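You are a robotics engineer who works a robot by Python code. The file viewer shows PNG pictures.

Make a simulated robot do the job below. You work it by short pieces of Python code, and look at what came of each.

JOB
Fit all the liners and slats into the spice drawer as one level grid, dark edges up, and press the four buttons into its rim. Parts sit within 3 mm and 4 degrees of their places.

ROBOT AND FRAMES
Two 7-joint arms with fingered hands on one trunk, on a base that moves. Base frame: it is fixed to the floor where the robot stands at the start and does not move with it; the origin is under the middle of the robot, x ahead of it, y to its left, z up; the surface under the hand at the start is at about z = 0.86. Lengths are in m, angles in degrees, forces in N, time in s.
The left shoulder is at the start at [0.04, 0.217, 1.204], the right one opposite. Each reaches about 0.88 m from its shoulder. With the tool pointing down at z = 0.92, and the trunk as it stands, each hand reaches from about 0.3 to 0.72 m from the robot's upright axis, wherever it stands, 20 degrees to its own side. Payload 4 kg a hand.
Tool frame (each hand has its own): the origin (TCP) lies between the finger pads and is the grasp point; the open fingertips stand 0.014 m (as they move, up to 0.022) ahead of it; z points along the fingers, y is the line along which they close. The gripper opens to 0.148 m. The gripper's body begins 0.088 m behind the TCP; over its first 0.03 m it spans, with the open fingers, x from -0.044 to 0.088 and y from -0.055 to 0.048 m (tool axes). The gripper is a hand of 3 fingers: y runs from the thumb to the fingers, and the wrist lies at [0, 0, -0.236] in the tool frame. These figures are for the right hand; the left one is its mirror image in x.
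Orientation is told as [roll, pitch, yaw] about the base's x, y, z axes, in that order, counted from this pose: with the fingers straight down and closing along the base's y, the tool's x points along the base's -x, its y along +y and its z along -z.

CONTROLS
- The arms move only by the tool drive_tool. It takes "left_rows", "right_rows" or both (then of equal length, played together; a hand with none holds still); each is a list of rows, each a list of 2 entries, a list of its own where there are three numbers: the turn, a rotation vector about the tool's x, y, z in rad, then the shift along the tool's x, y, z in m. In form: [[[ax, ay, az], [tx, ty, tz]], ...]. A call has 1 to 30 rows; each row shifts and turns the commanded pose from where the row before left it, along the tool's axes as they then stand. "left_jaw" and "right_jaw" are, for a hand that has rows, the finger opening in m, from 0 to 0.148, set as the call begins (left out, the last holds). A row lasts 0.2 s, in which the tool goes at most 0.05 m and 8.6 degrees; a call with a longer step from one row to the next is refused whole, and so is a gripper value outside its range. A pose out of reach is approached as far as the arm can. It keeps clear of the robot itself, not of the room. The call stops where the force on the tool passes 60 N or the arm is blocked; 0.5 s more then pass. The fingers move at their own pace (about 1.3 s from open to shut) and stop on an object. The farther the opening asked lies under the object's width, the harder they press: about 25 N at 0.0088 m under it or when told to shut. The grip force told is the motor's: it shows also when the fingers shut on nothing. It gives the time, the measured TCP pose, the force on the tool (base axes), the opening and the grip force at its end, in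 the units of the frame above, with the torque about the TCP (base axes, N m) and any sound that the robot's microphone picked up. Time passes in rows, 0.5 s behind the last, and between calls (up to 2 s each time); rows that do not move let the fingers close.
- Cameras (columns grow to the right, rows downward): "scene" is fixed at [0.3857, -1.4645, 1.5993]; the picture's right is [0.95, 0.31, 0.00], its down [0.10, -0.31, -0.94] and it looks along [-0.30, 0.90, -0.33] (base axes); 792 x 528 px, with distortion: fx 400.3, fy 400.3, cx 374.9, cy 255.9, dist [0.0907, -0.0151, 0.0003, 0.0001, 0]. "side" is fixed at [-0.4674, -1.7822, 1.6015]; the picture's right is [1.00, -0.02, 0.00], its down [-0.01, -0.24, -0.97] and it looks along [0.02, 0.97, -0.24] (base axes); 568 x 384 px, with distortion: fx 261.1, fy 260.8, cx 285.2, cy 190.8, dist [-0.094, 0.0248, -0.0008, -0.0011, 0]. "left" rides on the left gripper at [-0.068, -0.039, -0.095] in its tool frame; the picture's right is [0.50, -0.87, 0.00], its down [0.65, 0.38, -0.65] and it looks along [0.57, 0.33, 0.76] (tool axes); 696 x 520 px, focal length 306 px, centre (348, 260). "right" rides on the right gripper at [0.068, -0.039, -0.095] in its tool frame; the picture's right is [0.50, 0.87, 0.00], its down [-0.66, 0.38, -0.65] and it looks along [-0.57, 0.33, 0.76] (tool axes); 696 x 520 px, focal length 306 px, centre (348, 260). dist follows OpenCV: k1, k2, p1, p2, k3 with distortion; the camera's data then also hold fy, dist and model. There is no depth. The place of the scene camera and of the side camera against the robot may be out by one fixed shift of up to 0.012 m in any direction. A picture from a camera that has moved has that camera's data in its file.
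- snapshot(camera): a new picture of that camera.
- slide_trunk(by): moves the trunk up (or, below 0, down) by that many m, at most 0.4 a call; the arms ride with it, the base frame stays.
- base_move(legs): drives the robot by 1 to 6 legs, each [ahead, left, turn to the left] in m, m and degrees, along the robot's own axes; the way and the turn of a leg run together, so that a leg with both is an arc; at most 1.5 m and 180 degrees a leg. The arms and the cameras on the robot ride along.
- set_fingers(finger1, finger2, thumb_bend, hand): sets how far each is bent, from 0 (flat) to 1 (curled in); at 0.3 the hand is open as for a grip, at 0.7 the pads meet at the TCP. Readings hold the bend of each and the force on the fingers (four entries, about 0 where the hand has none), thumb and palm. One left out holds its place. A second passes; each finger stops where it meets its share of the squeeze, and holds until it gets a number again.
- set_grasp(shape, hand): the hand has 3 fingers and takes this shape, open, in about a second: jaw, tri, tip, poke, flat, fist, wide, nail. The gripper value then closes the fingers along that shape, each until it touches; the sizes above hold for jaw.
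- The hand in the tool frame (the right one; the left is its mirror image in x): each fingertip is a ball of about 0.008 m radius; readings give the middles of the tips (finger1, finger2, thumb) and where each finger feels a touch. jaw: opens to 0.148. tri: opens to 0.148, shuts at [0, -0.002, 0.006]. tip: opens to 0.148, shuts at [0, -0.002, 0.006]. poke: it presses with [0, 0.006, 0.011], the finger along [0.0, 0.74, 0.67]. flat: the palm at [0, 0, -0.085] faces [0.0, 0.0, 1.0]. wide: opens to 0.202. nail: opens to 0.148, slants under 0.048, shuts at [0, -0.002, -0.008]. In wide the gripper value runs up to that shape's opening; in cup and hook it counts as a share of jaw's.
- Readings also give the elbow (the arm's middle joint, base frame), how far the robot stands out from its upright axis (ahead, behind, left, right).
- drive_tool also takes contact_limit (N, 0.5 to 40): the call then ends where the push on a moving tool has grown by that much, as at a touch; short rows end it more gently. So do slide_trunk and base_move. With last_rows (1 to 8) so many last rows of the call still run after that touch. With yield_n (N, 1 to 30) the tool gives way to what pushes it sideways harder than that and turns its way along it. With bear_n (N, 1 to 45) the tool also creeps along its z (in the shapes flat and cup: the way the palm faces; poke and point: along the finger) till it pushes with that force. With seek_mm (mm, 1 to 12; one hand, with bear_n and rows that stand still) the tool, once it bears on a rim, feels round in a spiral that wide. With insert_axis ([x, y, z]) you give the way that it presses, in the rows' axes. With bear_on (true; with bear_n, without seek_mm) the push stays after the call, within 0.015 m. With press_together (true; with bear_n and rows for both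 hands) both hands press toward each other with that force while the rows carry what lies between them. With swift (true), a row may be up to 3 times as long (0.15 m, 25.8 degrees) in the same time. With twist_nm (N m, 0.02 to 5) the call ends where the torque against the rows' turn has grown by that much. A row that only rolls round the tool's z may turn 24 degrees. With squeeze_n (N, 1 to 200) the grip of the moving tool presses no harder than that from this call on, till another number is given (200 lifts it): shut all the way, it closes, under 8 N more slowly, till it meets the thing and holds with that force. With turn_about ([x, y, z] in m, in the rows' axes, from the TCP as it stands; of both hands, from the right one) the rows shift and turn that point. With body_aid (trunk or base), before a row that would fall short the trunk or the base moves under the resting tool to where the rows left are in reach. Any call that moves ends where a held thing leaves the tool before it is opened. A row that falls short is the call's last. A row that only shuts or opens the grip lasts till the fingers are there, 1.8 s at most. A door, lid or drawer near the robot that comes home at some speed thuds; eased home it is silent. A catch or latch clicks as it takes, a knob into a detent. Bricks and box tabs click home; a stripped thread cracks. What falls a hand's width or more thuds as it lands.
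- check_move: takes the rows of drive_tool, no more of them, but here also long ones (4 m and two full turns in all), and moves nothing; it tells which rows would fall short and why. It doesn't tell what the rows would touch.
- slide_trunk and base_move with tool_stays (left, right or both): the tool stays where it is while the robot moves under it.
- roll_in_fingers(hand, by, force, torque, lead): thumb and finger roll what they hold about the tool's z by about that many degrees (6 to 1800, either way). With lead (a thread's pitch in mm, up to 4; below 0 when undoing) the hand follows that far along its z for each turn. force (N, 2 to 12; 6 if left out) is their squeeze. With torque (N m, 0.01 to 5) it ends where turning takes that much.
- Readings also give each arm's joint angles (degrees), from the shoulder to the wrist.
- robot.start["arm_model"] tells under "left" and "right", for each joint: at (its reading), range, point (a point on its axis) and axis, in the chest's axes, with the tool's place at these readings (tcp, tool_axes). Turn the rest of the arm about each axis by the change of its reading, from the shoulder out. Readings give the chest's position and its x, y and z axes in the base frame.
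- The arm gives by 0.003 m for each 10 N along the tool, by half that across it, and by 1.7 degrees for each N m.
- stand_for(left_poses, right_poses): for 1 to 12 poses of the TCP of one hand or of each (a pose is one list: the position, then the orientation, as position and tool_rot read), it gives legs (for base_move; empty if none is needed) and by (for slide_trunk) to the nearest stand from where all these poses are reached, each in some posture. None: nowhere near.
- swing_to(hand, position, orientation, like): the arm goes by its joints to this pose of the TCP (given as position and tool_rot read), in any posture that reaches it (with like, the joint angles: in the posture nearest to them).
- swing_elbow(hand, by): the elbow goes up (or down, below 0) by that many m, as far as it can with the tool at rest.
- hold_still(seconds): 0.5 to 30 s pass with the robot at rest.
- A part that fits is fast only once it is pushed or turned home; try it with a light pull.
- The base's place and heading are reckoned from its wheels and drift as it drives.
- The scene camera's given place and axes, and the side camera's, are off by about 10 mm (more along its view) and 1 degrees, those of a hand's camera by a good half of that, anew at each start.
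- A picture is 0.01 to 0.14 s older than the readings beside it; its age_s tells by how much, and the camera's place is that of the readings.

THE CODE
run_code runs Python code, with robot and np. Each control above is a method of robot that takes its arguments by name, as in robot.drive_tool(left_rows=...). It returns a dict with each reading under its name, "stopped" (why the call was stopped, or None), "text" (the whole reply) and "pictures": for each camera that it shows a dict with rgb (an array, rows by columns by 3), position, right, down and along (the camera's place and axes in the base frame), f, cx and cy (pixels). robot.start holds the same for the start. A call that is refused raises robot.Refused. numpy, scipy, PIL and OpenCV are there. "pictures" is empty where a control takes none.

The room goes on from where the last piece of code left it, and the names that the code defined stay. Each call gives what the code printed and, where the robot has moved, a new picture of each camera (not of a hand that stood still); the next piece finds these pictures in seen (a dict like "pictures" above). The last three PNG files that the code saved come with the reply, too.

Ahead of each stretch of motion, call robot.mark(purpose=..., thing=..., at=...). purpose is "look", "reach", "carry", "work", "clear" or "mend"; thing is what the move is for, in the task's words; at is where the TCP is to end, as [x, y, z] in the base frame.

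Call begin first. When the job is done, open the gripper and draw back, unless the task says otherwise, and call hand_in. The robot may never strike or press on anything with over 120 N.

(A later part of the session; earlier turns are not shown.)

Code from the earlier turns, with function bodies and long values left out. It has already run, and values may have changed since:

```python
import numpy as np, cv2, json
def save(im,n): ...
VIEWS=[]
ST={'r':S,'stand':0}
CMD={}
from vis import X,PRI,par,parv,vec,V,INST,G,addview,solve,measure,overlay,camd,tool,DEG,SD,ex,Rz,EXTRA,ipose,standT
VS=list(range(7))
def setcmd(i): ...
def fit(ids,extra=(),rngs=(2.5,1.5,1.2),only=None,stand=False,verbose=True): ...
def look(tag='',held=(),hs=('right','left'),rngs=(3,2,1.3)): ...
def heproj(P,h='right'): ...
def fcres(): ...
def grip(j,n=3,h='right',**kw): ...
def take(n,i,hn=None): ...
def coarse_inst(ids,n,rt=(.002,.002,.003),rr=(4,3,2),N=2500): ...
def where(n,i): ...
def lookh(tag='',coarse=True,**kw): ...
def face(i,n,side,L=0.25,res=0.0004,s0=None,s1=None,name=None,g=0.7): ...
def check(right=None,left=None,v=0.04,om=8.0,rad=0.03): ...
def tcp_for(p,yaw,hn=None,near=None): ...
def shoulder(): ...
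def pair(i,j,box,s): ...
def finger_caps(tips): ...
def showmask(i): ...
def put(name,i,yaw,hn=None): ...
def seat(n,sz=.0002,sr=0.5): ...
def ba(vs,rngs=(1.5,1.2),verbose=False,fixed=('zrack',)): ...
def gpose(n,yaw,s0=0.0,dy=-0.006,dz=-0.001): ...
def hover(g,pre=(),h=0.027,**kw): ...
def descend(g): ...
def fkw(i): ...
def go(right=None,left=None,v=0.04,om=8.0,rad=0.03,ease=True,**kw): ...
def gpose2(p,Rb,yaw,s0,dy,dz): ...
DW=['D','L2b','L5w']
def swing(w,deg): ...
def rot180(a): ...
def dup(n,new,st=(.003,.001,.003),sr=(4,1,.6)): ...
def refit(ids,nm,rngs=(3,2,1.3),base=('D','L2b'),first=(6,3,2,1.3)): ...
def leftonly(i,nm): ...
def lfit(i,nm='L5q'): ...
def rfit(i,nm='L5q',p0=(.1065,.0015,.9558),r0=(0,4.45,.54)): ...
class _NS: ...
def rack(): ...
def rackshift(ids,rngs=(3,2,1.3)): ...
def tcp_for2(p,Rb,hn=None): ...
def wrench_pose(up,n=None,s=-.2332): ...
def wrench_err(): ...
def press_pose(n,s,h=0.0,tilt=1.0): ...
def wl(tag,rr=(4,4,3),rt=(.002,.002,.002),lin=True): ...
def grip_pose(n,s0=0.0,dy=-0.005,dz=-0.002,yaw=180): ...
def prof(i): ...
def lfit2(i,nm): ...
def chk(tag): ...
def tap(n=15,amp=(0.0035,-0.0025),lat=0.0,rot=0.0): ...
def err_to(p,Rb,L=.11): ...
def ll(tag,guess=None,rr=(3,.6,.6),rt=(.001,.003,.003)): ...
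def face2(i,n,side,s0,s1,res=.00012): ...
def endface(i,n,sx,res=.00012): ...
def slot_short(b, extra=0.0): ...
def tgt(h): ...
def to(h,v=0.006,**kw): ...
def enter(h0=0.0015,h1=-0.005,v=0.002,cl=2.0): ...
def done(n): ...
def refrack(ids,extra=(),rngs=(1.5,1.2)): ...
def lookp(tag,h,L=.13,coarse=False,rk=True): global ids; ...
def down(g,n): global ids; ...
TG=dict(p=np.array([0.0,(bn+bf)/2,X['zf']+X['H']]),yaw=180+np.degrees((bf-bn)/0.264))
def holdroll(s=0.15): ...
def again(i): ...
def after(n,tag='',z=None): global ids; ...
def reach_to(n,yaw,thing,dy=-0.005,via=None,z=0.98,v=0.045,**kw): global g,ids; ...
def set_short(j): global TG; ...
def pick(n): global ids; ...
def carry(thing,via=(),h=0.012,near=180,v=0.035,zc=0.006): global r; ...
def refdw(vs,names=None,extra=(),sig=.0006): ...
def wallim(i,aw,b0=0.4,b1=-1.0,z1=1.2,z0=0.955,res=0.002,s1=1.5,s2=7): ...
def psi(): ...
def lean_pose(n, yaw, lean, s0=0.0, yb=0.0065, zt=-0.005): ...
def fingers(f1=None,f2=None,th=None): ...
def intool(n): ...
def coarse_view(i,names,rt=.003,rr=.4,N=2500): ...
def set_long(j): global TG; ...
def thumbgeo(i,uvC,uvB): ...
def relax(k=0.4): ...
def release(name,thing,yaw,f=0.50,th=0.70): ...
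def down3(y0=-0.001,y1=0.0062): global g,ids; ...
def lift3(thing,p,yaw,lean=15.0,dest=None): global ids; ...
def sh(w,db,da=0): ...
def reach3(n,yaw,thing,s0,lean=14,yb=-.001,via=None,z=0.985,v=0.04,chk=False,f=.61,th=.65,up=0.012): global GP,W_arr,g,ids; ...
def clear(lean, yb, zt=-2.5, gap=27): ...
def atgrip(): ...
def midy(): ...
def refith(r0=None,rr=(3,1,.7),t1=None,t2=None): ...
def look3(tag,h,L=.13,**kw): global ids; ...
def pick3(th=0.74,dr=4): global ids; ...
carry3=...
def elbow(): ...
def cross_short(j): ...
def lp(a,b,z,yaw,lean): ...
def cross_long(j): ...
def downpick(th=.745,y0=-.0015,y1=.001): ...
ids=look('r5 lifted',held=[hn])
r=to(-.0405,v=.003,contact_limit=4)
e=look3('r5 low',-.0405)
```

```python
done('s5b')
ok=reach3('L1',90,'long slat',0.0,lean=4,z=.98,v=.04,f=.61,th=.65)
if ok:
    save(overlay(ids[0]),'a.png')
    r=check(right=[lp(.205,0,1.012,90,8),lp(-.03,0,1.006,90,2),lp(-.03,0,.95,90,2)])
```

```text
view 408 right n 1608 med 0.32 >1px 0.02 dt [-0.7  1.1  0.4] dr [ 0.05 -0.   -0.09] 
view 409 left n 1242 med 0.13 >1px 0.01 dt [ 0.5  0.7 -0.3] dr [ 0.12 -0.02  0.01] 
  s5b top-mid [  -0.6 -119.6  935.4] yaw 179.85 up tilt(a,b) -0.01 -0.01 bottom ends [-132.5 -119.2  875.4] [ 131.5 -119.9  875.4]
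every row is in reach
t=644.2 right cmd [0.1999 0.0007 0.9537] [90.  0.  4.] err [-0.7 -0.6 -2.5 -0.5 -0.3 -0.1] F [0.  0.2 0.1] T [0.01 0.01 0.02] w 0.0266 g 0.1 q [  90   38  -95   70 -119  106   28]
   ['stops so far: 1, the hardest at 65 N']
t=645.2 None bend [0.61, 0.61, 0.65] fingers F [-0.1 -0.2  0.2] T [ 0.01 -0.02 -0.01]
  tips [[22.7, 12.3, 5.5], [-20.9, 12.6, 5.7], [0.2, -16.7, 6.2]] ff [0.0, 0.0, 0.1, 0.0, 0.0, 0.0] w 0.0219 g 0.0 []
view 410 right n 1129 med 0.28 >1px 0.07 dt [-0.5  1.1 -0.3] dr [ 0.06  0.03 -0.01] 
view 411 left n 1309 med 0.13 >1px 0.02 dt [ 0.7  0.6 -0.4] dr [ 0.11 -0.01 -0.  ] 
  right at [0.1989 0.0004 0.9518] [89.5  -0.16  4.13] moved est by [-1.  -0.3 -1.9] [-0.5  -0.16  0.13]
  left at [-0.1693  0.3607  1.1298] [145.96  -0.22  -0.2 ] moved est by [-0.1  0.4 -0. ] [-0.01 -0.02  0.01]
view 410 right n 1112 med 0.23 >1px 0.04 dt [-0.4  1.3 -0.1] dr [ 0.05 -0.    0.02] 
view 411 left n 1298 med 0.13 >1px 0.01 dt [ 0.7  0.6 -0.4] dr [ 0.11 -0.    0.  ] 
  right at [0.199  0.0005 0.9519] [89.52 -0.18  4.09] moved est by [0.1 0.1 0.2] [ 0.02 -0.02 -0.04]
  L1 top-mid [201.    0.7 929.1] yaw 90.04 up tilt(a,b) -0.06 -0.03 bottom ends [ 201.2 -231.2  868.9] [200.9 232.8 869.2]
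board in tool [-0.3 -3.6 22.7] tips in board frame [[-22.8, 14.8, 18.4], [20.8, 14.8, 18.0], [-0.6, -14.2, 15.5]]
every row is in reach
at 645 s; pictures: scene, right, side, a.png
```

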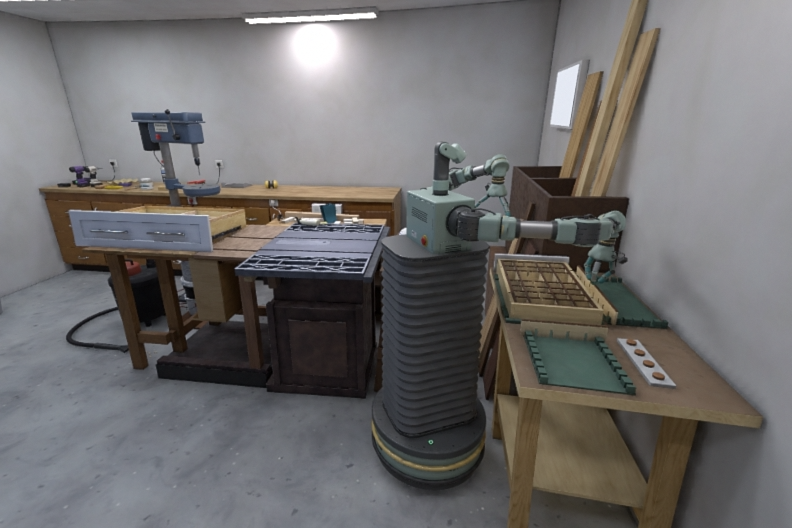

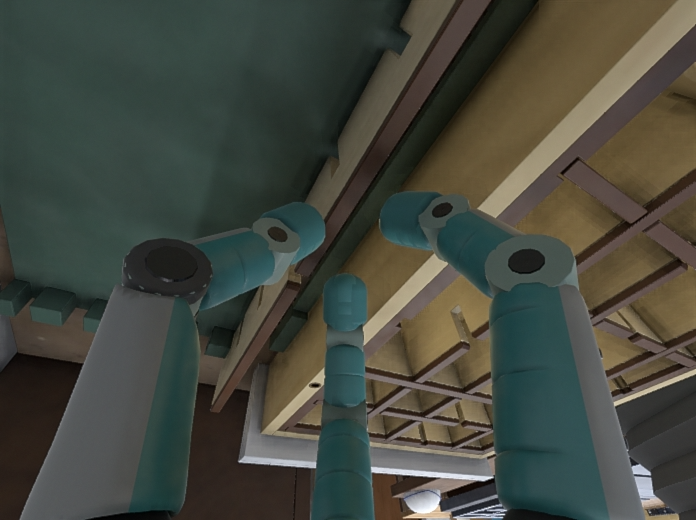

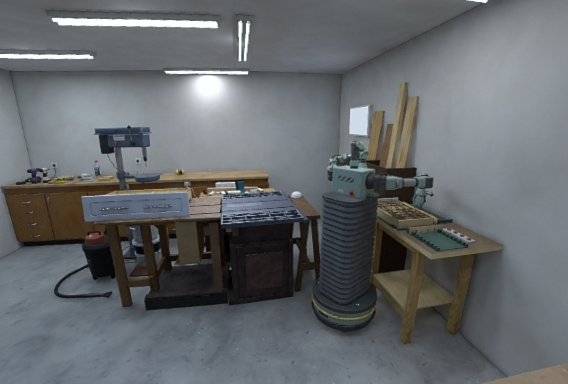

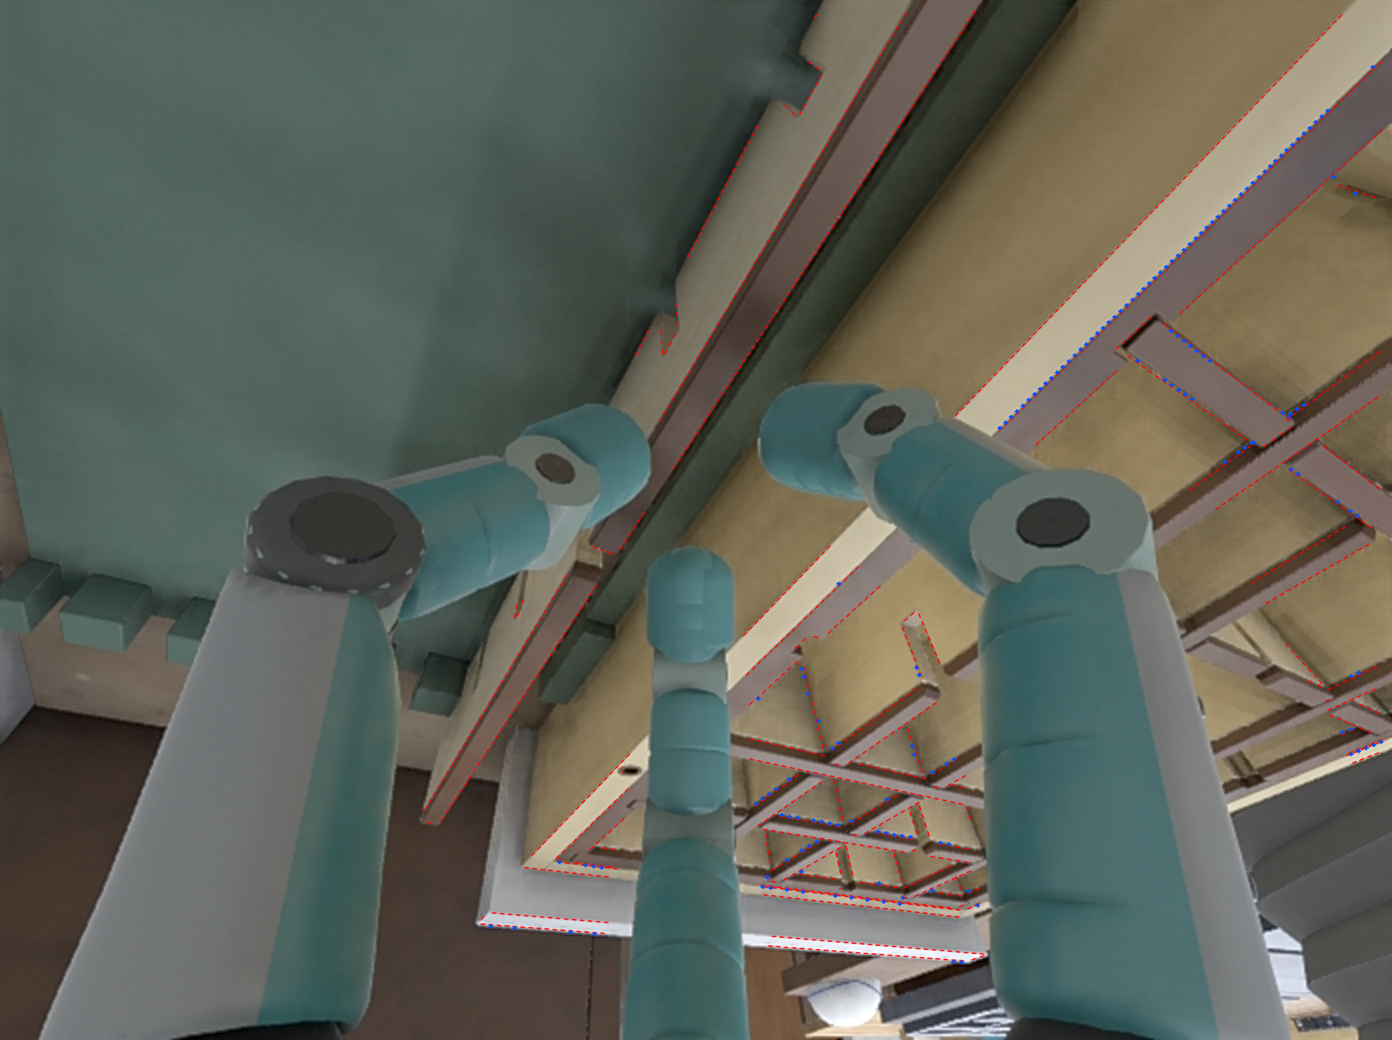

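```python
ok=downpick(.75)
save(overlay(ids[0]),'a.png')
```

```text
t=647.3 right cmd [0.2018 0.0007 0.9265] [90.  0.  4.] err [ 2.3 -1.2  0.6 -0.   0.1  0.2] F [ 0.1  0.2 -0.4] T [-0.04 -0.    0.02] w 0.0219 g 0.1 q [  87   37  -94   68 -118  103   28]
   ['stops so far: 1, the hardest at 65 N']
view 412 right n 678 med 0.33 >1px 0.10 dt [-0.4  0.8  0.3] dr [0.08 0.07 0.  ] 
view 413 left n 1223 med 0.14 >1px 0.02 dt [ 0.6  0.7 -0.4] dr [ 0.11 -0.01 -0.  ] 
  right at [ 0.2033 -0.0002  0.927 ] [90.02  0.28  4.22] moved est by [ 1.5 -0.9  0.5] [0.02 0.28 0.22]
  left at [-0.1694  0.3607  1.1299] [145.96  -0.22  -0.2 ] moved est by [-0.1 -0.   0.1] [-0.  0. -0.]
  coarse L1 [-0.4 -1.8  0.2] [ 1.73  0.05 -0.  ] score 0.77
view 412 right n 1024 med 0.28 >1px 0.07 dt [-0.5  1.1  0.1] dr [0.07 0.11 0.02] 
view 413 left n 1303 med 0.14 >1px 0.02 dt [ 0.7  0.7 -0.3] dr [ 0.12 -0.   -0.  ] 
  right at [0.2031 0.0001 0.9269] [90.03  0.27  4.26] moved est by [-0.2  0.3 -0.2] [ 0.02 -0.01  0.04]
  L1 top-mid [202.6   0.6 929.1] yaw 90.03 up tilt(a,b) 1.54 -0.02 bottom ends [ 201.1 -231.4  869. ] [200.8 232.6 869.2]
board in tool [-0.5  0.8 -2.2] tips in board frame [[-23.2, 11.9, -7.2], [20.4, 12.2, -7.2], [-0.6, -17.0, -9.2]]
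  tips [[22.7, 12.3, 5.5], [-20.9, 12.6, 5.7], [0.2, -16.7, 6.2]] ff [0.1, 0.0, 0.0, 0.1, 0.0, 0.0] w 0.0219 g 0.1 []
t=648.6 None bend [0.6, 0.6, 0.72] fingers F [0.3 0.3 0.4] T [-0.01 -0.06  0.  ]
  tips [[22.1, 14.3, 5.5], [-22.4, 16.0, 5.6], [0.1, -2.5, 3.6]] ff [9.6, 9.7, 0.1, 0.0, 20.4, 0.0] w 0.0129 g 19.3 [('right_touch', [[0.0216, 0.0098, 0.0049], [-0.0221, 0.0102, 0.0044], [-0.0002, 0.002, 0.0037]])]
view 414 right n 714 med 0.28 >1px 0.09 dt [-0.9  1.1  0.2] dr [0.03 0.07 0.04] 
view 415 left n 1221 med 0.14 >1px 0.02 dt [ 0.7  0.7 -0.4] dr [0.11 0.   0.  ] 
  right at [ 0.203  -0.0003  0.9263] [90.09  0.24  4.23] moved est by [-0.2 -0.4 -0.6] [ 0.06 -0.03 -0.04]
  left at [-0.1693  0.3607  1.1298] [145.96  -0.22  -0.2 ] moved est by [ 0.1  0.  -0. ] [ 0.   -0.    0.01]
roll guess -5.807290194015118
  coarse L1h414 [-0.1 -0.1  0.8] [-0.34  0.08  0.05] score 0.77
view 414 right n 1003 med 0.32 >1px 0.04 dt [-1.   1.1  0.1] dr [0.03 0.09 0.03] 
view 415 left n 1294 med 0.13 >1px 0.01 dt [ 0.7  0.7 -0.5] dr [ 0.11 -0.01  0.01] 
  right at [ 0.2029 -0.0003  0.9262] [90.08  0.24  4.24] moved est by [-0.1 -0.  -0.1] [-0.01  0.01  0.02]
L1h414.t0=-0.15(0.08)  L1h414.t1=6.52(0.06)  L1h414.t2=-2.90(0.11)  L1h414.r0=-6.41(0.06)  L1h414.r1=-0.01(0.04)  L1h414.r2=-0.03(0.02)
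  L1h414 top-mid [196.6  -0.2 929.5] yaw 90.04 up tilt(a,b) -4.87 -0.02 bottom ends [ 201.9 -232.1  869.7] [201.5 231.9 869.8]
board in tool [-0.2  6.5 -2.9] tips in board frame [[-22.2, 9.0, -7.2], [22.3, 10.7, -6.8], [-0.2, -7.9, -7.8]]
  pts {'right': 315, 'left': 79}
at 649 s; pictures: scene, right, side, a.png
```

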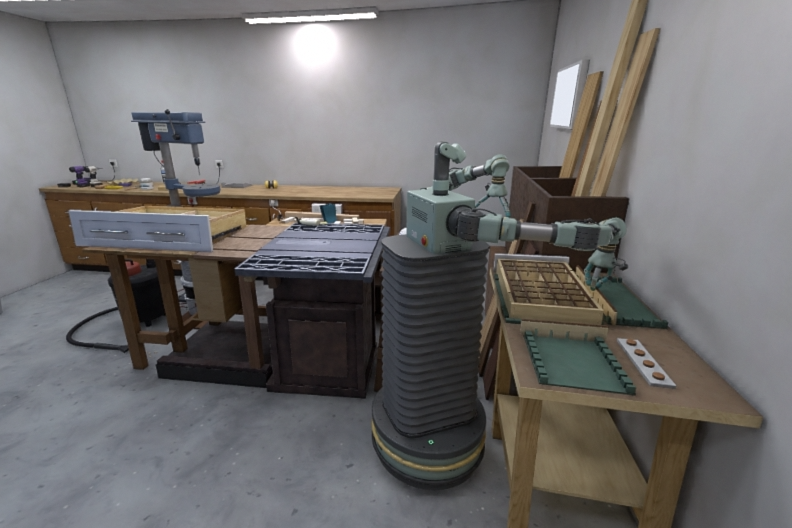

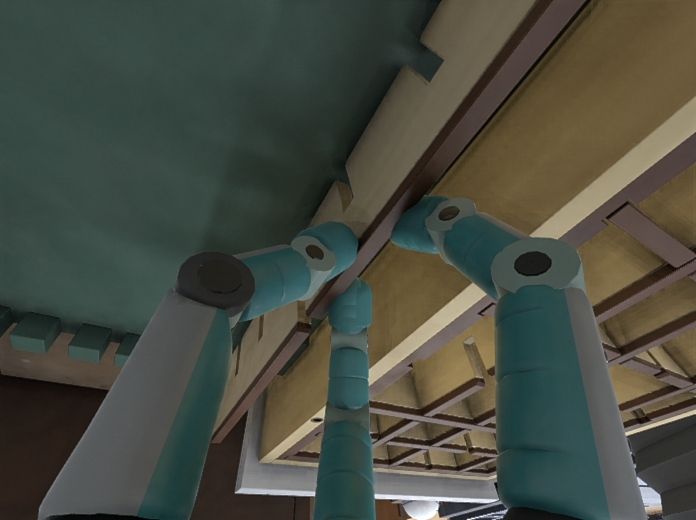

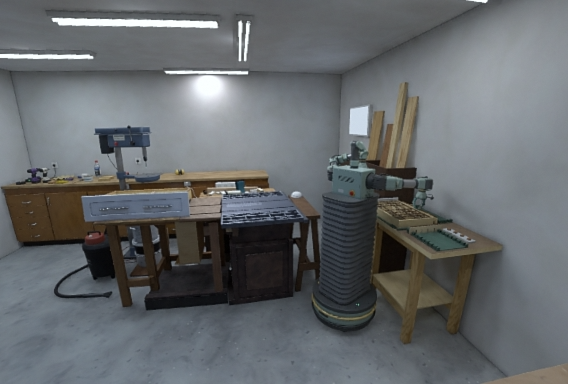

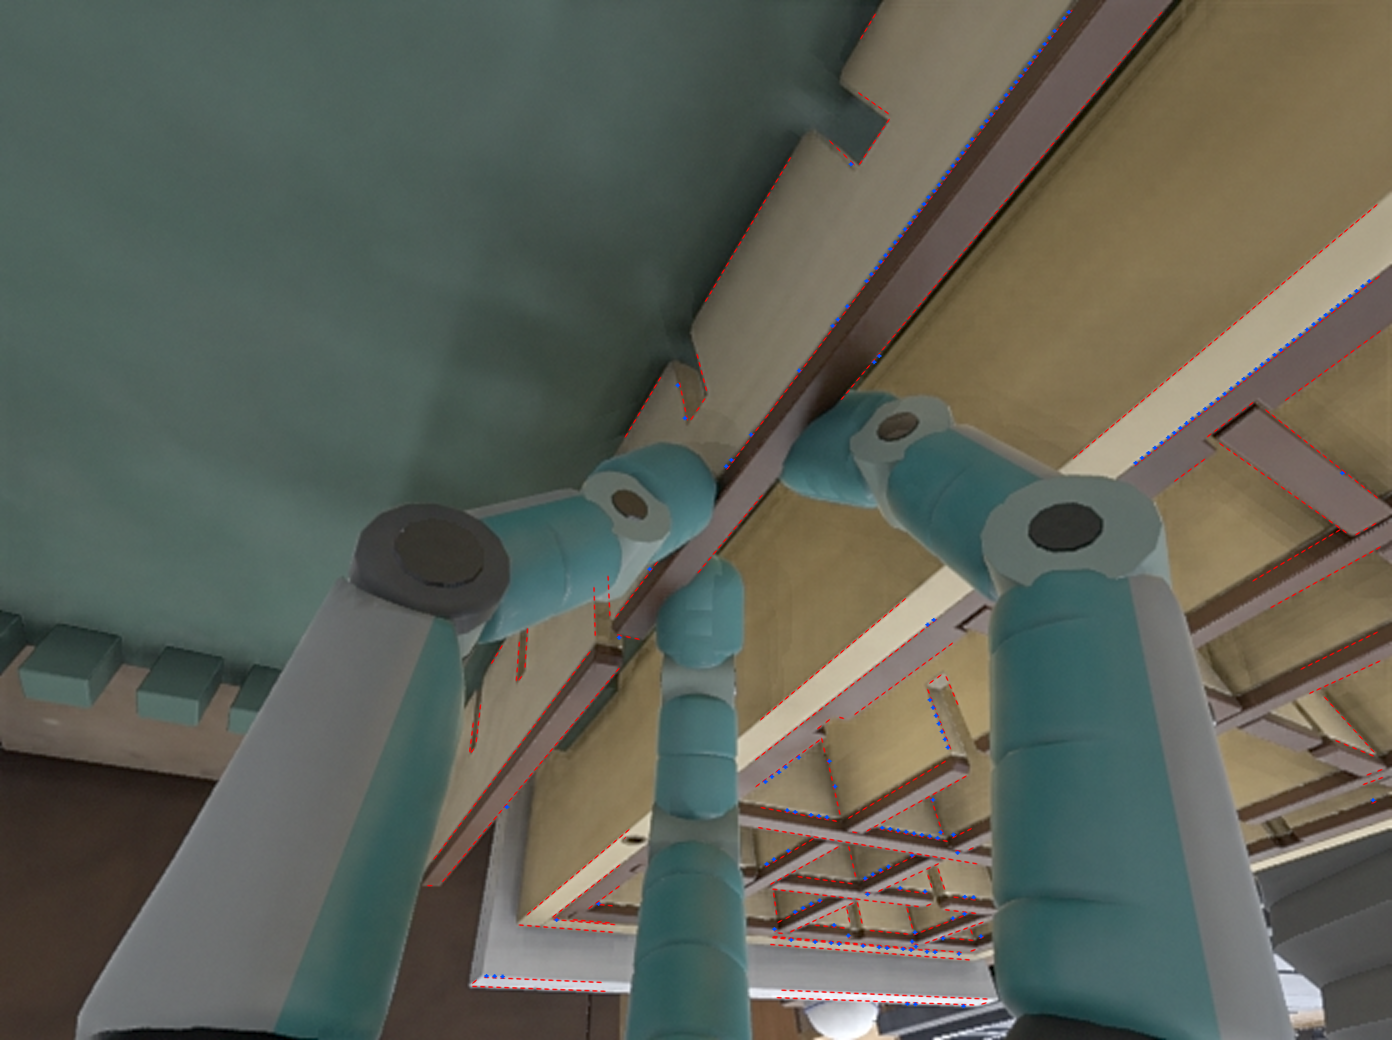

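```python
set_long(2)
dest=tcp_for(tgt(-.04),TG['yaw'],near=90); print(dest)
ok=lift3('long slat',[.2008,.0005,.929],90,lean=8.5,dest=dest[:3])
hn=again(len(VIEWS)); ids=look('L1 lifted',held=[hn]); refith(rr=(3,1,.7)); ST['ids']=ids
save(overlay(ids[0]),'a.png')
```

```text
target {'p': array([-0.0343,  0.0001,  0.9355]), 'yaw': np.float64(89.95852822667983)} -0.03451611092723377 -0.03417808745840045
[-0.0284 -0.      0.952  89.9803  0.2424  9.1217]
t=650.7 right cmd [ 0.2068 -0.0003  0.9542] [90.02  0.24  8.5 ] err [-0.6 -1.1  0.6 -0.1 -0.2 -0.4] F [-0.1  0.5 -1.6] T [ 0.01 -0.02  0.01] w 0.013 g 18.8 q [  90   35  -96   61 -115  109   20]
   ['stops so far: 1, the hardest at 65 N']
  tips [[22.1, 14.3, 5.5], [-21.8, 15.2, 5.2], [0.1, -3.4, 4.2]] ff [9.5, 9.6, 0.0, 0.0, 19.0, 0.0] w 0.013 g 18.8 [('right_touch', [[0.0217, 0.0102, 0.0053], [-0.0217, 0.0092, 0.0054], [0.0001, 0.0018, 0.004]])]
view 416 right n 883 med 0.31 >1px 0.08 dt [-2.2  0.9 -0.5] dr [ 0.04 -0.02  0.09] 
view 417 left n 1221 med 0.14 >1px 0.02 dt [ 0.7  0.7 -0.4] dr [ 0.11 -0.01 -0.  ] 
  right at [ 0.2064 -0.0008  0.9547] [90.04  0.13  8.2 ] moved est by [-0.5 -0.5  0.4] [ 0.01 -0.1  -0.3 ]
  left at [-0.1693  0.3606  1.1298] [145.95  -0.22  -0.2 ] moved est by [-0.  -0.1  0. ] [-0.01  0.   -0.01]
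  coarse L1h416 [ 0.   0.5 -0.2] [ 1.92 -0.03 -0.09] score 0.63
view 416 right n 1182 med 0.31 >1px 0.04 dt [-2.3  1.  -0.6] dr [ 0.04 -0.01  0.09] 
view 417 left n 1316 med 0.14 >1px 0.01 dt [ 0.7  0.7 -0.3] dr [ 0.12 -0.01  0.  ] 
  right at [ 0.2062 -0.0007  0.9545] [90.04  0.13  8.22] moved est by [-0.1  0.1 -0.1] [0.01 0.   0.02]
L1h416.t0=-0.63(0.06)  L1h416.t1=6.35(0.05)  L1h416.t2=-2.15(0.10)  L1h416.r0=-3.95(0.05)  L1h416.r1=-0.15(0.04)  L1h416.r2=-0.17(0.02)
  L1h416 top-mid [200.2  -0.1 957.6] yaw 89.88 up tilt(a,b) 1.55 -0.03 bottom ends [ 198.1 -232.1  897.5] [199.1 231.9 897.7]
board in tool [-0.6  6.4 -2.2] tips in board frame [[-22.7, 8.7, -6.7], [21.2, 9.7, -6.2], [-0.7, -8.9, -7.4]]
  pts {'right': 319, 'left': 103}
at 651 s; pictures: scene, right, side, a.png
```

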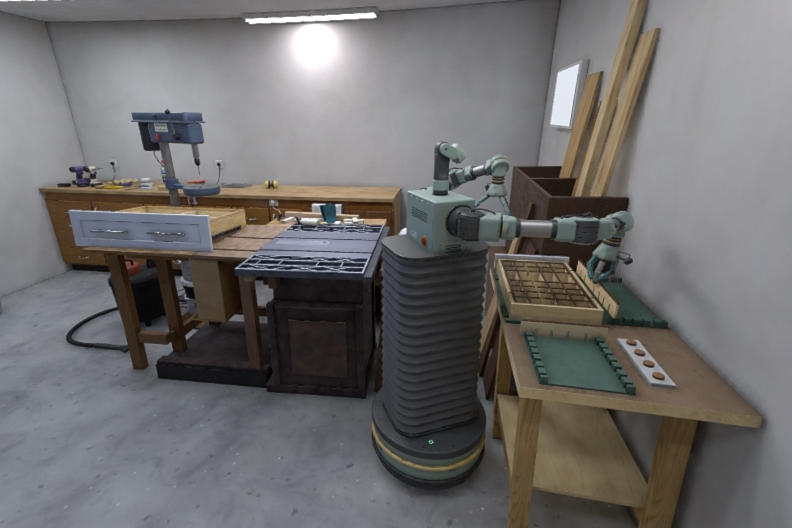

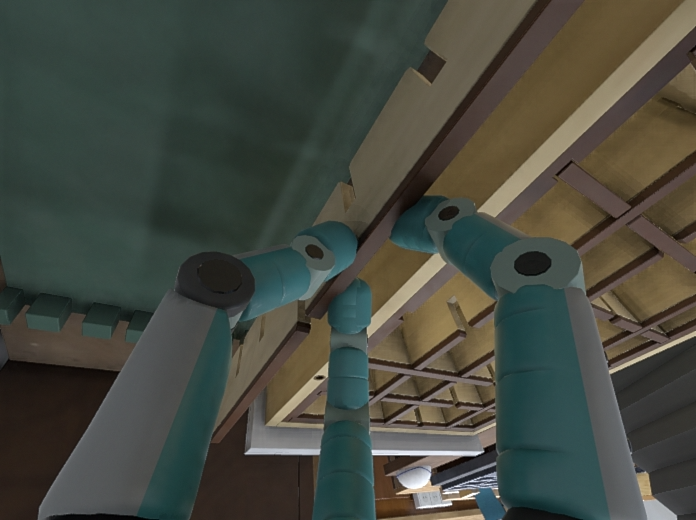

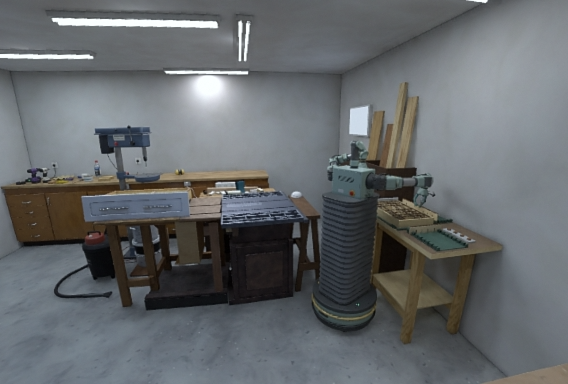

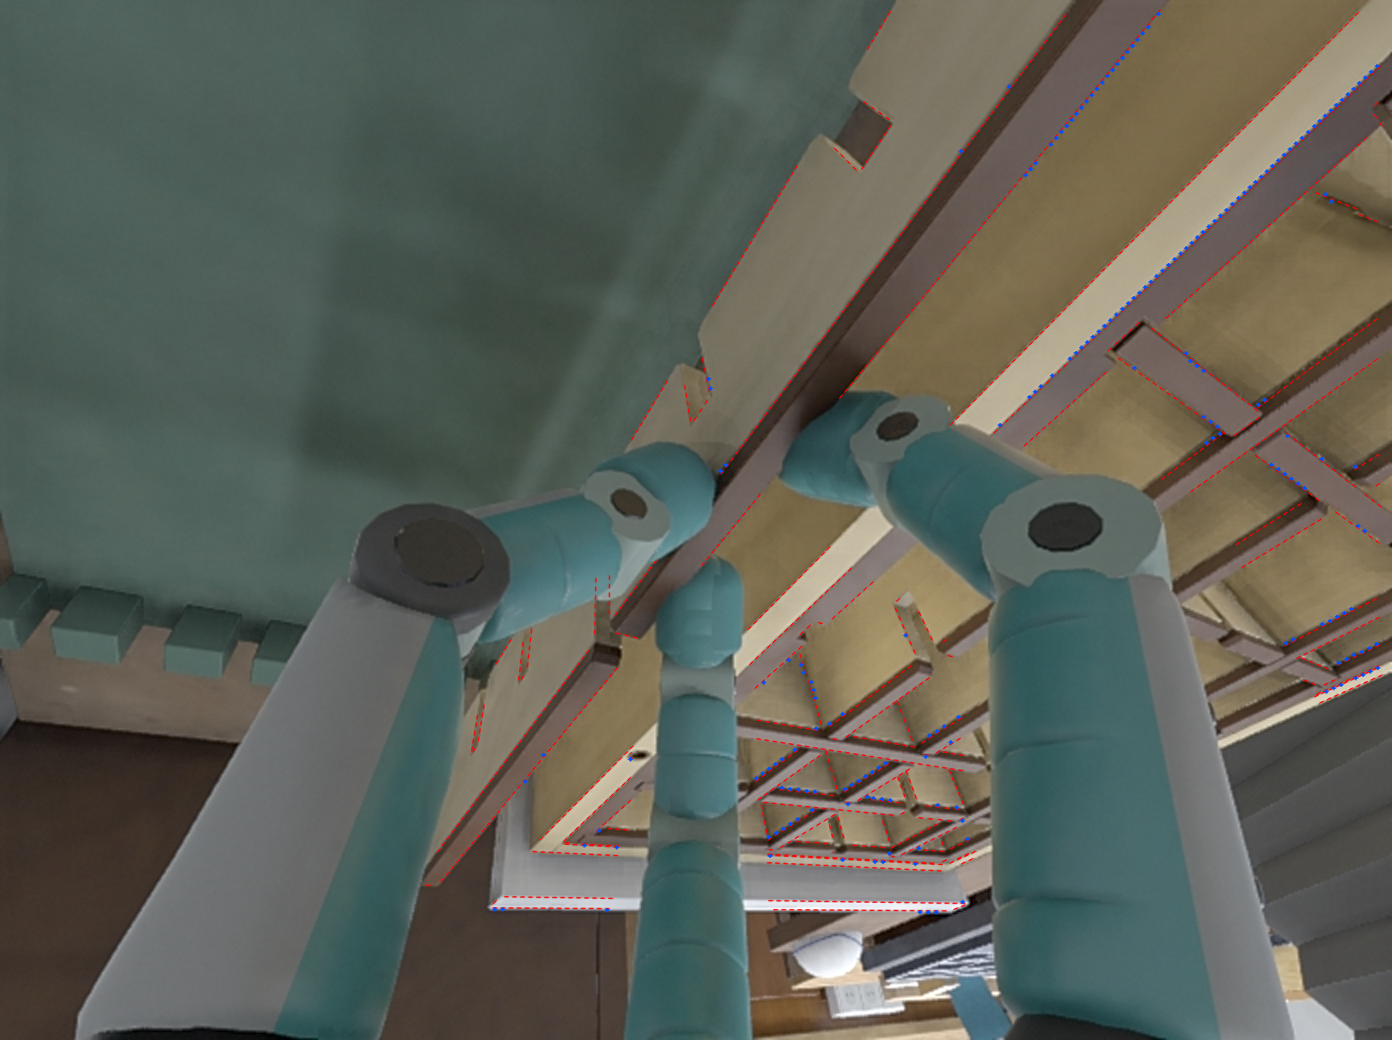

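```python
carry3('L1 over place',near=90,h=.013,zc=.008,L=.23,v=.033)
save(overlay(ids[0]),'a.png'); save(overlay(ids[1],(200,180,560,460),4),'b.png')
```

```text
t=653.4 right cmd [-0.0283 -0.0005  1.006 ] [90.13  0.09  6.67] err [-0.1 -0.  -1.1 -0.2  0.   0. ] F [-0.2 -0.6 -0.8] T [-0.03  0.    0.  ] w 0.0134 g 18.6 q [  90   45  -84  122 -118  114   70]
   ['stops so far: 1, the hardest at 65 N']
view 418 right n 941 med 0.33 >1px 0.09 dt [-0.9 -0.2  1.3] dr [ 0.22 -0.    0.04] 
view 419 left n 986 med 0.14 >1px 0.02 dt [ 0.8  0.7 -0.4] dr [ 0.1  0.  -0. ] 
  right at [-0.0299 -0.0011  1.0051] [89.92  0.28  6.86] moved est by [-1.6 -0.6 -0.9] [-0.2   0.19  0.19]
  left at [-0.1692  0.3608  1.1297] [145.96  -0.24  -0.19] moved est by [ 0.1  0.1 -0.1] [ 0.   -0.02  0.01]
  coarse L1h418 [-0.1  0.1  0.4] [0.88 0.08 0.01] score 0.63
view 418 right n 1376 med 0.28 >1px 0.05 dt [-0.9  1.   1.4] dr [ 0.11 -0.05  0.02] 
view 419 left n 1099 med 0.16 >1px 0.01 dt [ 0.7  0.7 -0.4] dr [ 0.1  -0.01 -0.  ] 
  right at [-0.0299  0.0001  1.0053] [89.89  0.17  6.81] moved est by [-0.1  1.2  0.2] [-0.03 -0.11 -0.05]
L1h418.t0=-0.99(0.05)  L1h418.t1=6.00(0.04)  L1h418.t2=-2.23(0.09)  L1h418.r0=-3.13(0.07)  L1h418.r1=-0.11(0.04)  L1h418.r2=-0.18(0.02)
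  L1h418 top-mid [ -35.6    1.1 1008.2] yaw 89.71 up tilt(a,b) 0.96 -0.02 bottom ends [ -37.8 -230.9  948.2] [-35.5 233.1 948.3]
board in tool [-1.   6.  -2.2] tips in board frame [[-23.1, 9.0, -6.9], [20.8, 10.0, -6.4], [-1.0, -8.7, -7.4]]
  pts {'right': 308, 'left': 123}
  err top-mid [-1.3  1.  -0.7] bottom -s [-3.3  1.  -0.7] +s [-1.3  1.  -0.6] rot [ 0.02  0.96 -0.25]
  tips [[22.1, 14.3, 5.5], [-21.8, 15.2, 5.2], [0.1, -3.4, 4.2]] ff [9.3, 9.4, 0.0, 0.0, 18.8, 0.0] w 0.0134 g 18.6 [('right_touch', [[0.0227, 0.0101, 0.0049], [-0.0219, 0.01, 0.0049], [-0.0003, 0.0018, 0.0043]])]
at 653 s; pictures: scene, right, side, a.png, b.png
```

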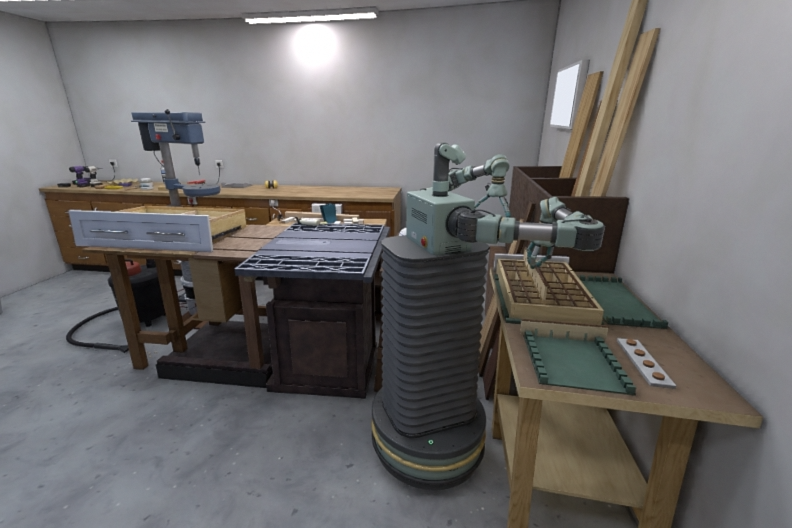

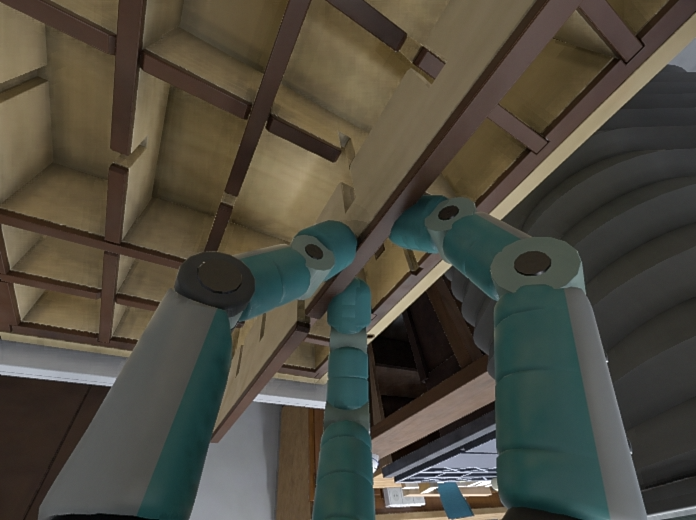

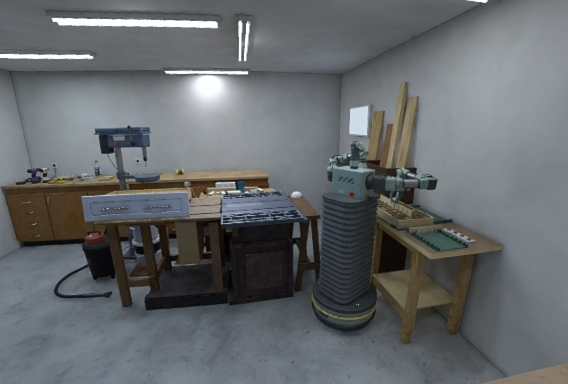

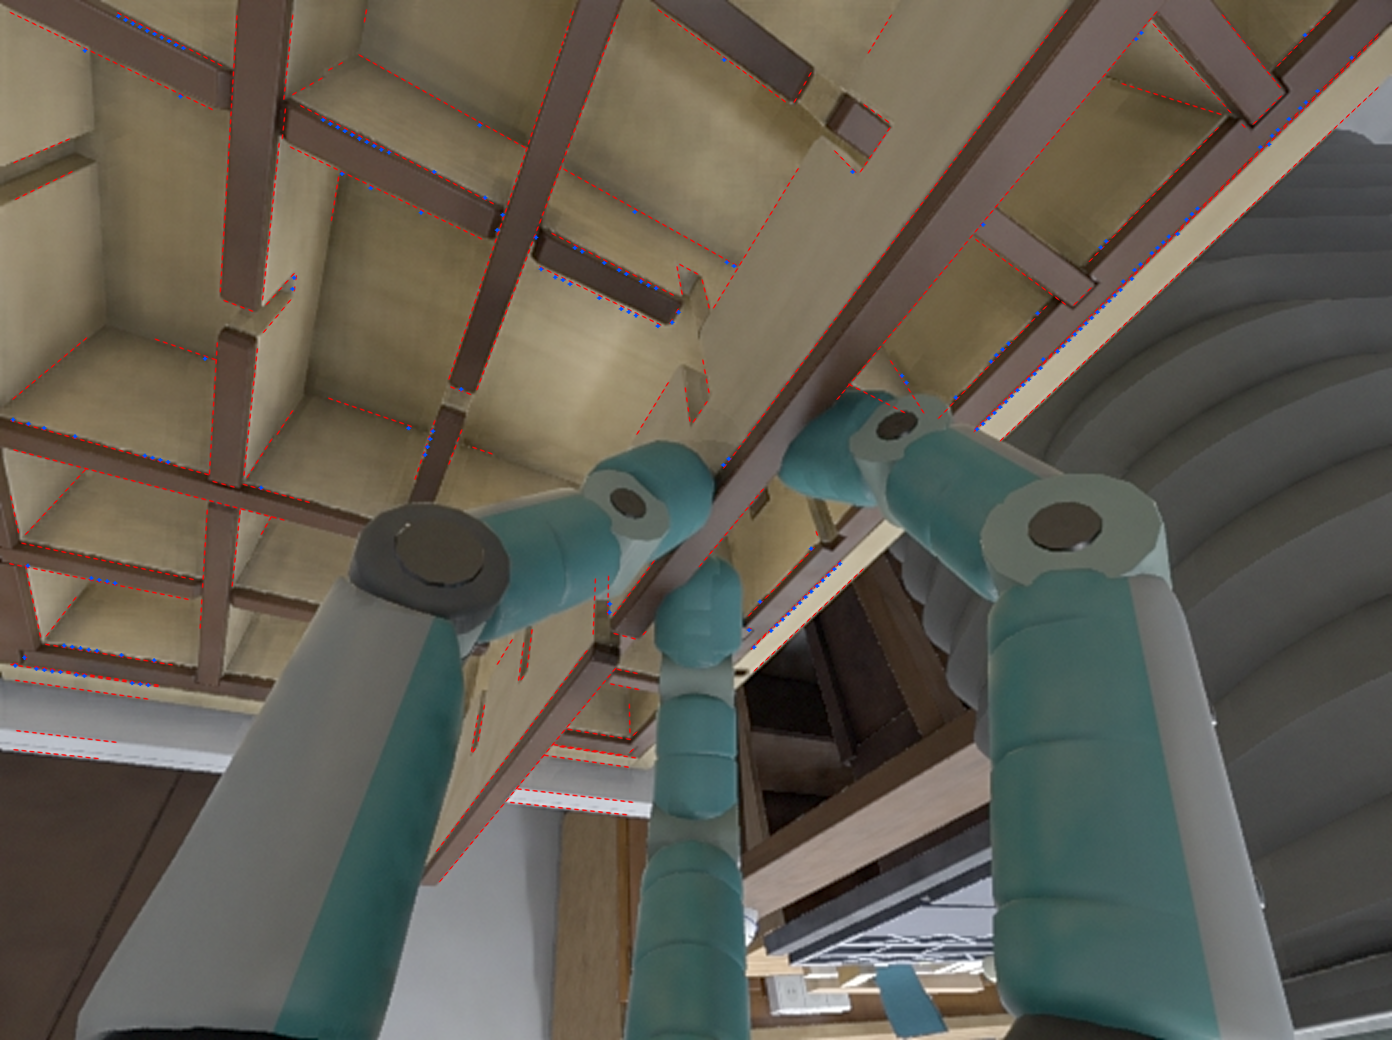

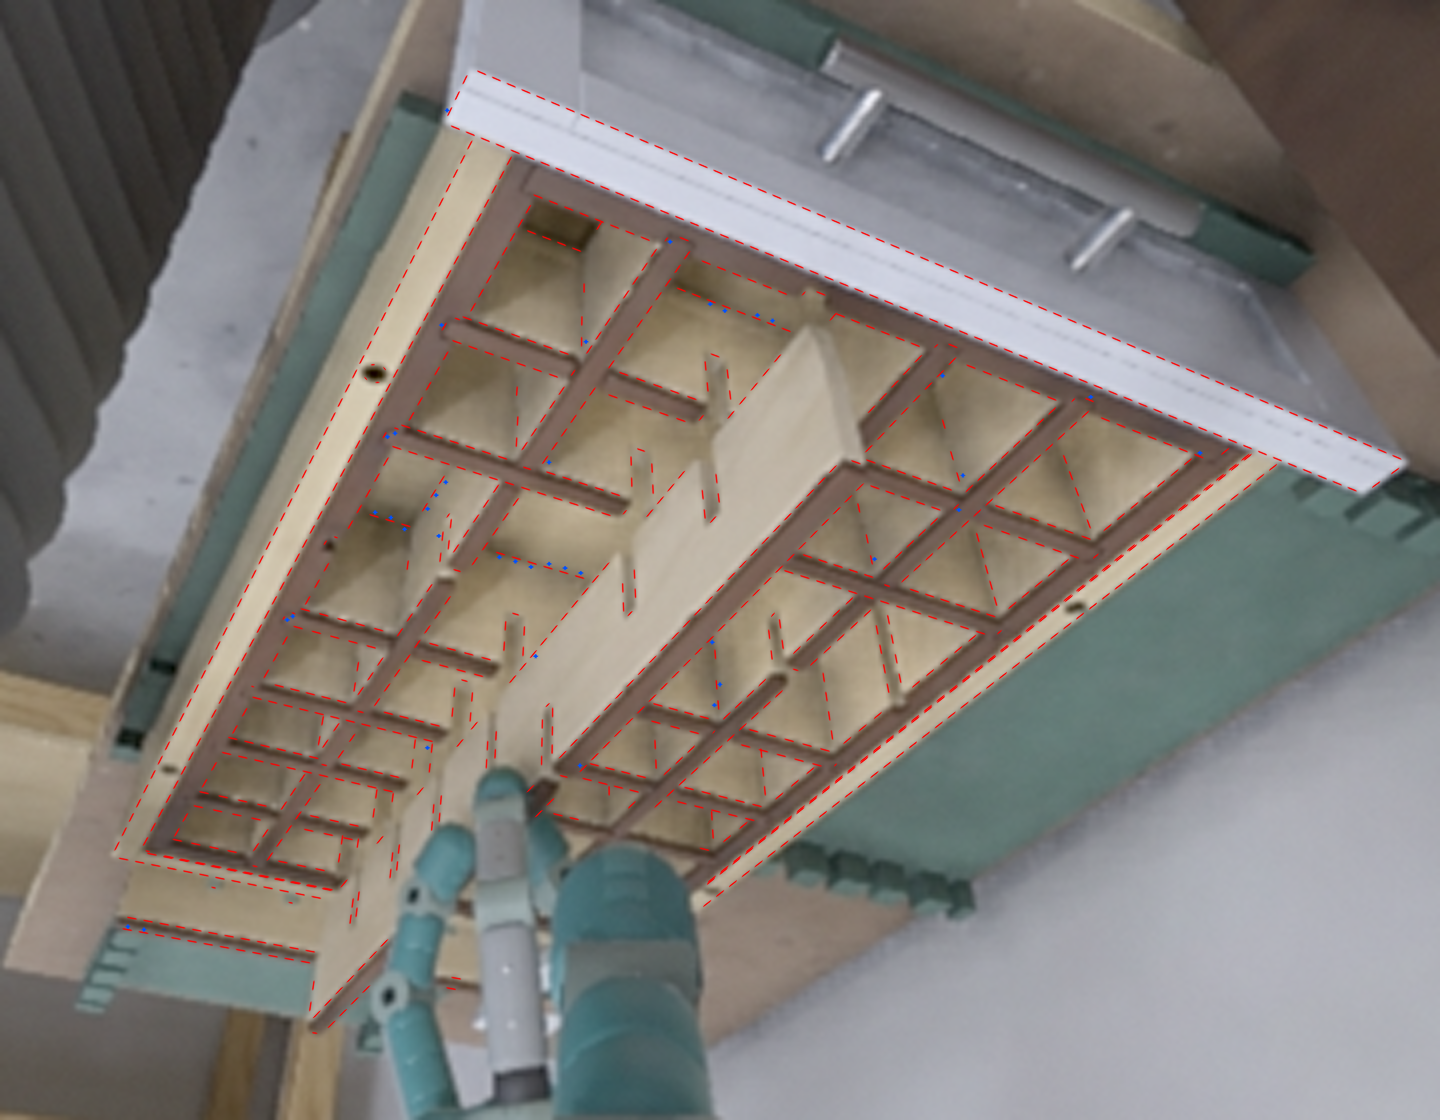

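```python
fit(ids,extra=[ST['held']],rngs=(3,2.5,2,1.5,1.2))
refdw([418,419,408,409,416,410,398,388,374],names=['s2b','s5b','s9b','s4b','s1b','s6b','L6b','L4b','L3b','s3b','s7b'],extra=[ST['held']],sig=.0005)
def cross_long(j):
    s=X['ga%d'%j]; i=VS[-1]
    for n,k in (('s3b',None),('s2b',0),('s5b',1),('s9b',2),('s4b',3),('s1b',5),('s6b',6),('s7b',None)):
        if n in DW:
            p,R=ipose(n,i); q=p+R@[s,0,-.03]; print(n,((p+R@[s,0,0])*1e3).round(2),(q*1e3).round(2),'' if k is None else 'b offset %.2f'%((q[1]-X['gb%d'%k])*1e3))
cross_long(2); set_long(2); setcmd(ids[0]); err_to(tgt(.013),Rz(TG['yaw']*DEG),L=.23)
save(overlay(ids[0]),'a.png')
```

```text
view 418 right n 1532 med 0.27 >1px 0.02 dt [-1.   1.5  1.5] dr [ 0.03 -0.09  0.02] 
view 419 left n 1096 med 0.15 >1px 0.01 dt [ 0.7  0.7 -0.5] dr [ 0.1  -0.01 -0.01] 
view 418 right n 1545 med 0.22 >1px 0.02 dt [-0.9  1.3  1.5] dr [ 0.06 -0.05 -0.01] 
view 419 left n 1097 med 0.15 >1px 0.01 dt [ 0.8  0.8 -0.4] dr [ 0.1  -0.01 -0.01] 
view 408 right n 1638 med 0.24 >1px 0.02 dt [-0.6  1.2  0.3] dr [ 0.03 -0.06 -0.09] 
view 409 left n 1243 med 0.16 >1px 0.01 dt [ 0.2  0.7 -0.4] dr [ 0.12 -0.09  0.02] 
view 416 right n 1192 med 0.29 >1px 0.04 dt [-2.3  1.  -0.6] dr [ 0.03 -0.03  0.1 ] 
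view 410 right n 886 med 0.30 >1px 0.06 dt [-0.1  1.2  0.1] dr [ 0.01 -0.05  0.02] 
view 398 right n 1628 med 0.19 >1px 0.02 dt [ 0.6  0.4 -0.1] dr [ 0.02 -0.13  0.04] 
view 388 right n 1449 med 0.23 >1px 0.03 dt [-1.6  0.   0.7] dr [-0.08 -0.09  0.02] 
view 374 right n 1720 med 0.26 >1px 0.03 dt [-0.8 -0.3  0.9] dr [-0.06  0.02 -0.07] 
  s2b [  -0.49 -175.47  935.19] [ 0.97 -0.02 -0.02] change [ 0.16 -0.02 -0.13] [ 0.75 -0.01 -0.18] sd [np.float64(0.14), np.float64(0.04)]
  s5b [  -0.6  -119.59  935.38] [-0.02  0.   -0.13] change [-0.04 -0.03  0.01] [-0.01 -0.    0.02] sd [np.float64(0.07), np.float64(0.05)]
  s9b [ -0.53 -67.41 935.24] [-0.39 -0.01 -0.12] change [ 0.02 -0.17 -0.06] [-0.95  0.    0.04] sd [np.float64(0.06), np.float64(0.04)]
  s4b [ -0.21  -7.62 935.29] [-0.03  0.   -0.01] change [ 0.33 -0.28 -0.12] [-0.34 -0.02 -0.02] sd [np.float64(0.05), np.float64(0.04)]
  s1b [ -0.65 112.04 935.38] [-0.07 -0.02 -0.1 ] change [ 0.03 -0.16 -0.01] [-0.1   0.   -0.05] sd [np.float64(0.06), np.float64(0.04)]
  s6b [ -0.24 168.09 935.26] [-0.21 -0.01 -0.01] change [ 0.07 -0.23 -0.36] [-0.33 -0.01 -0.07] sd [np.float64(0.07), np.float64(0.04)]
  L6b [ 15.78   0.69 935.32] [ 0.11  0.04 -0.08] change [ 0.04 -0.12 -0.09] [-0.01  0.07 -0.03] sd [np.float64(0.03), np.float64(0.04)]
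  L4b [-82.04   0.74 935.27] [ 0.67  0.01 -0.04] change [ 0.12 -0.1  -0.04] [ 0.17 -0.01 -0.05] sd [np.float64(0.03), np.float64(0.06)]
  L3b [ 71.51   0.37 935.33] [-0.32 -0.   -0.02] change [ 0.16  0.04 -0.1 ] [-0.09  0.04 -0.04] sd [np.float64(0.03), np.float64(0.05)]
  s3b [  -0.42 -233.33  935.6 ] [ 1.18  0.02 -0.02] change [ 0.09  0.13 -0.  ] [0.15 0.   0.  ] sd [np.float64(0.16), np.float64(0.05)]
  s7b [ -0.02 233.66 935.22] [-0.37 -0.04  0.04] change [ 0.16 -0.06 -0.18] [-0.11 -0.01  0.  ] sd [np.float64(0.06), np.float64(0.04)]
s3b [ -34.42 -233.32  935.59] [ -34.41 -233.94  905.59] 
s2b [ -34.49 -175.46  935.2 ] [ -34.5  -175.96  905.2 ] b offset -0.18
s5b [ -34.6  -119.51  935.38] [ -34.6  -119.5   905.38] b offset 0.37
s9b [-34.53 -67.34 935.25] [-34.53 -67.13 905.25] b offset 0.81
s4b [-34.21  -7.61 935.29] [-34.2   -7.59 905.29] b offset 0.40
s1b [-34.64 112.1  935.39] [-34.65 112.13 905.39] b offset 0.19
s6b [-34.24 168.09 935.27] [-34.25 168.2  905.27] b offset 0.39
s7b [-34.02 233.64 935.24] [-34.03 233.83 905.24] 
target {'p': array([-0.0342,  0.0002,  0.9355]), 'yaw': np.float64(89.94988166192881)} -0.034424533539659276 -0.03401603462266837
  right at [-0.0299  0.0004  1.0053] [89.86  0.12  6.8 ] moved est by [0.1 0.3 0. ] [-0.03 -0.04 -0.  ]
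  err top-mid [-1.4  1.2 -0.7] bottom -s [-3.4  1.2 -0.6] +s [-1.3  1.2 -0.8] rot [-0.02  0.96 -0.27]
at 653 s; pictures: a.png
```

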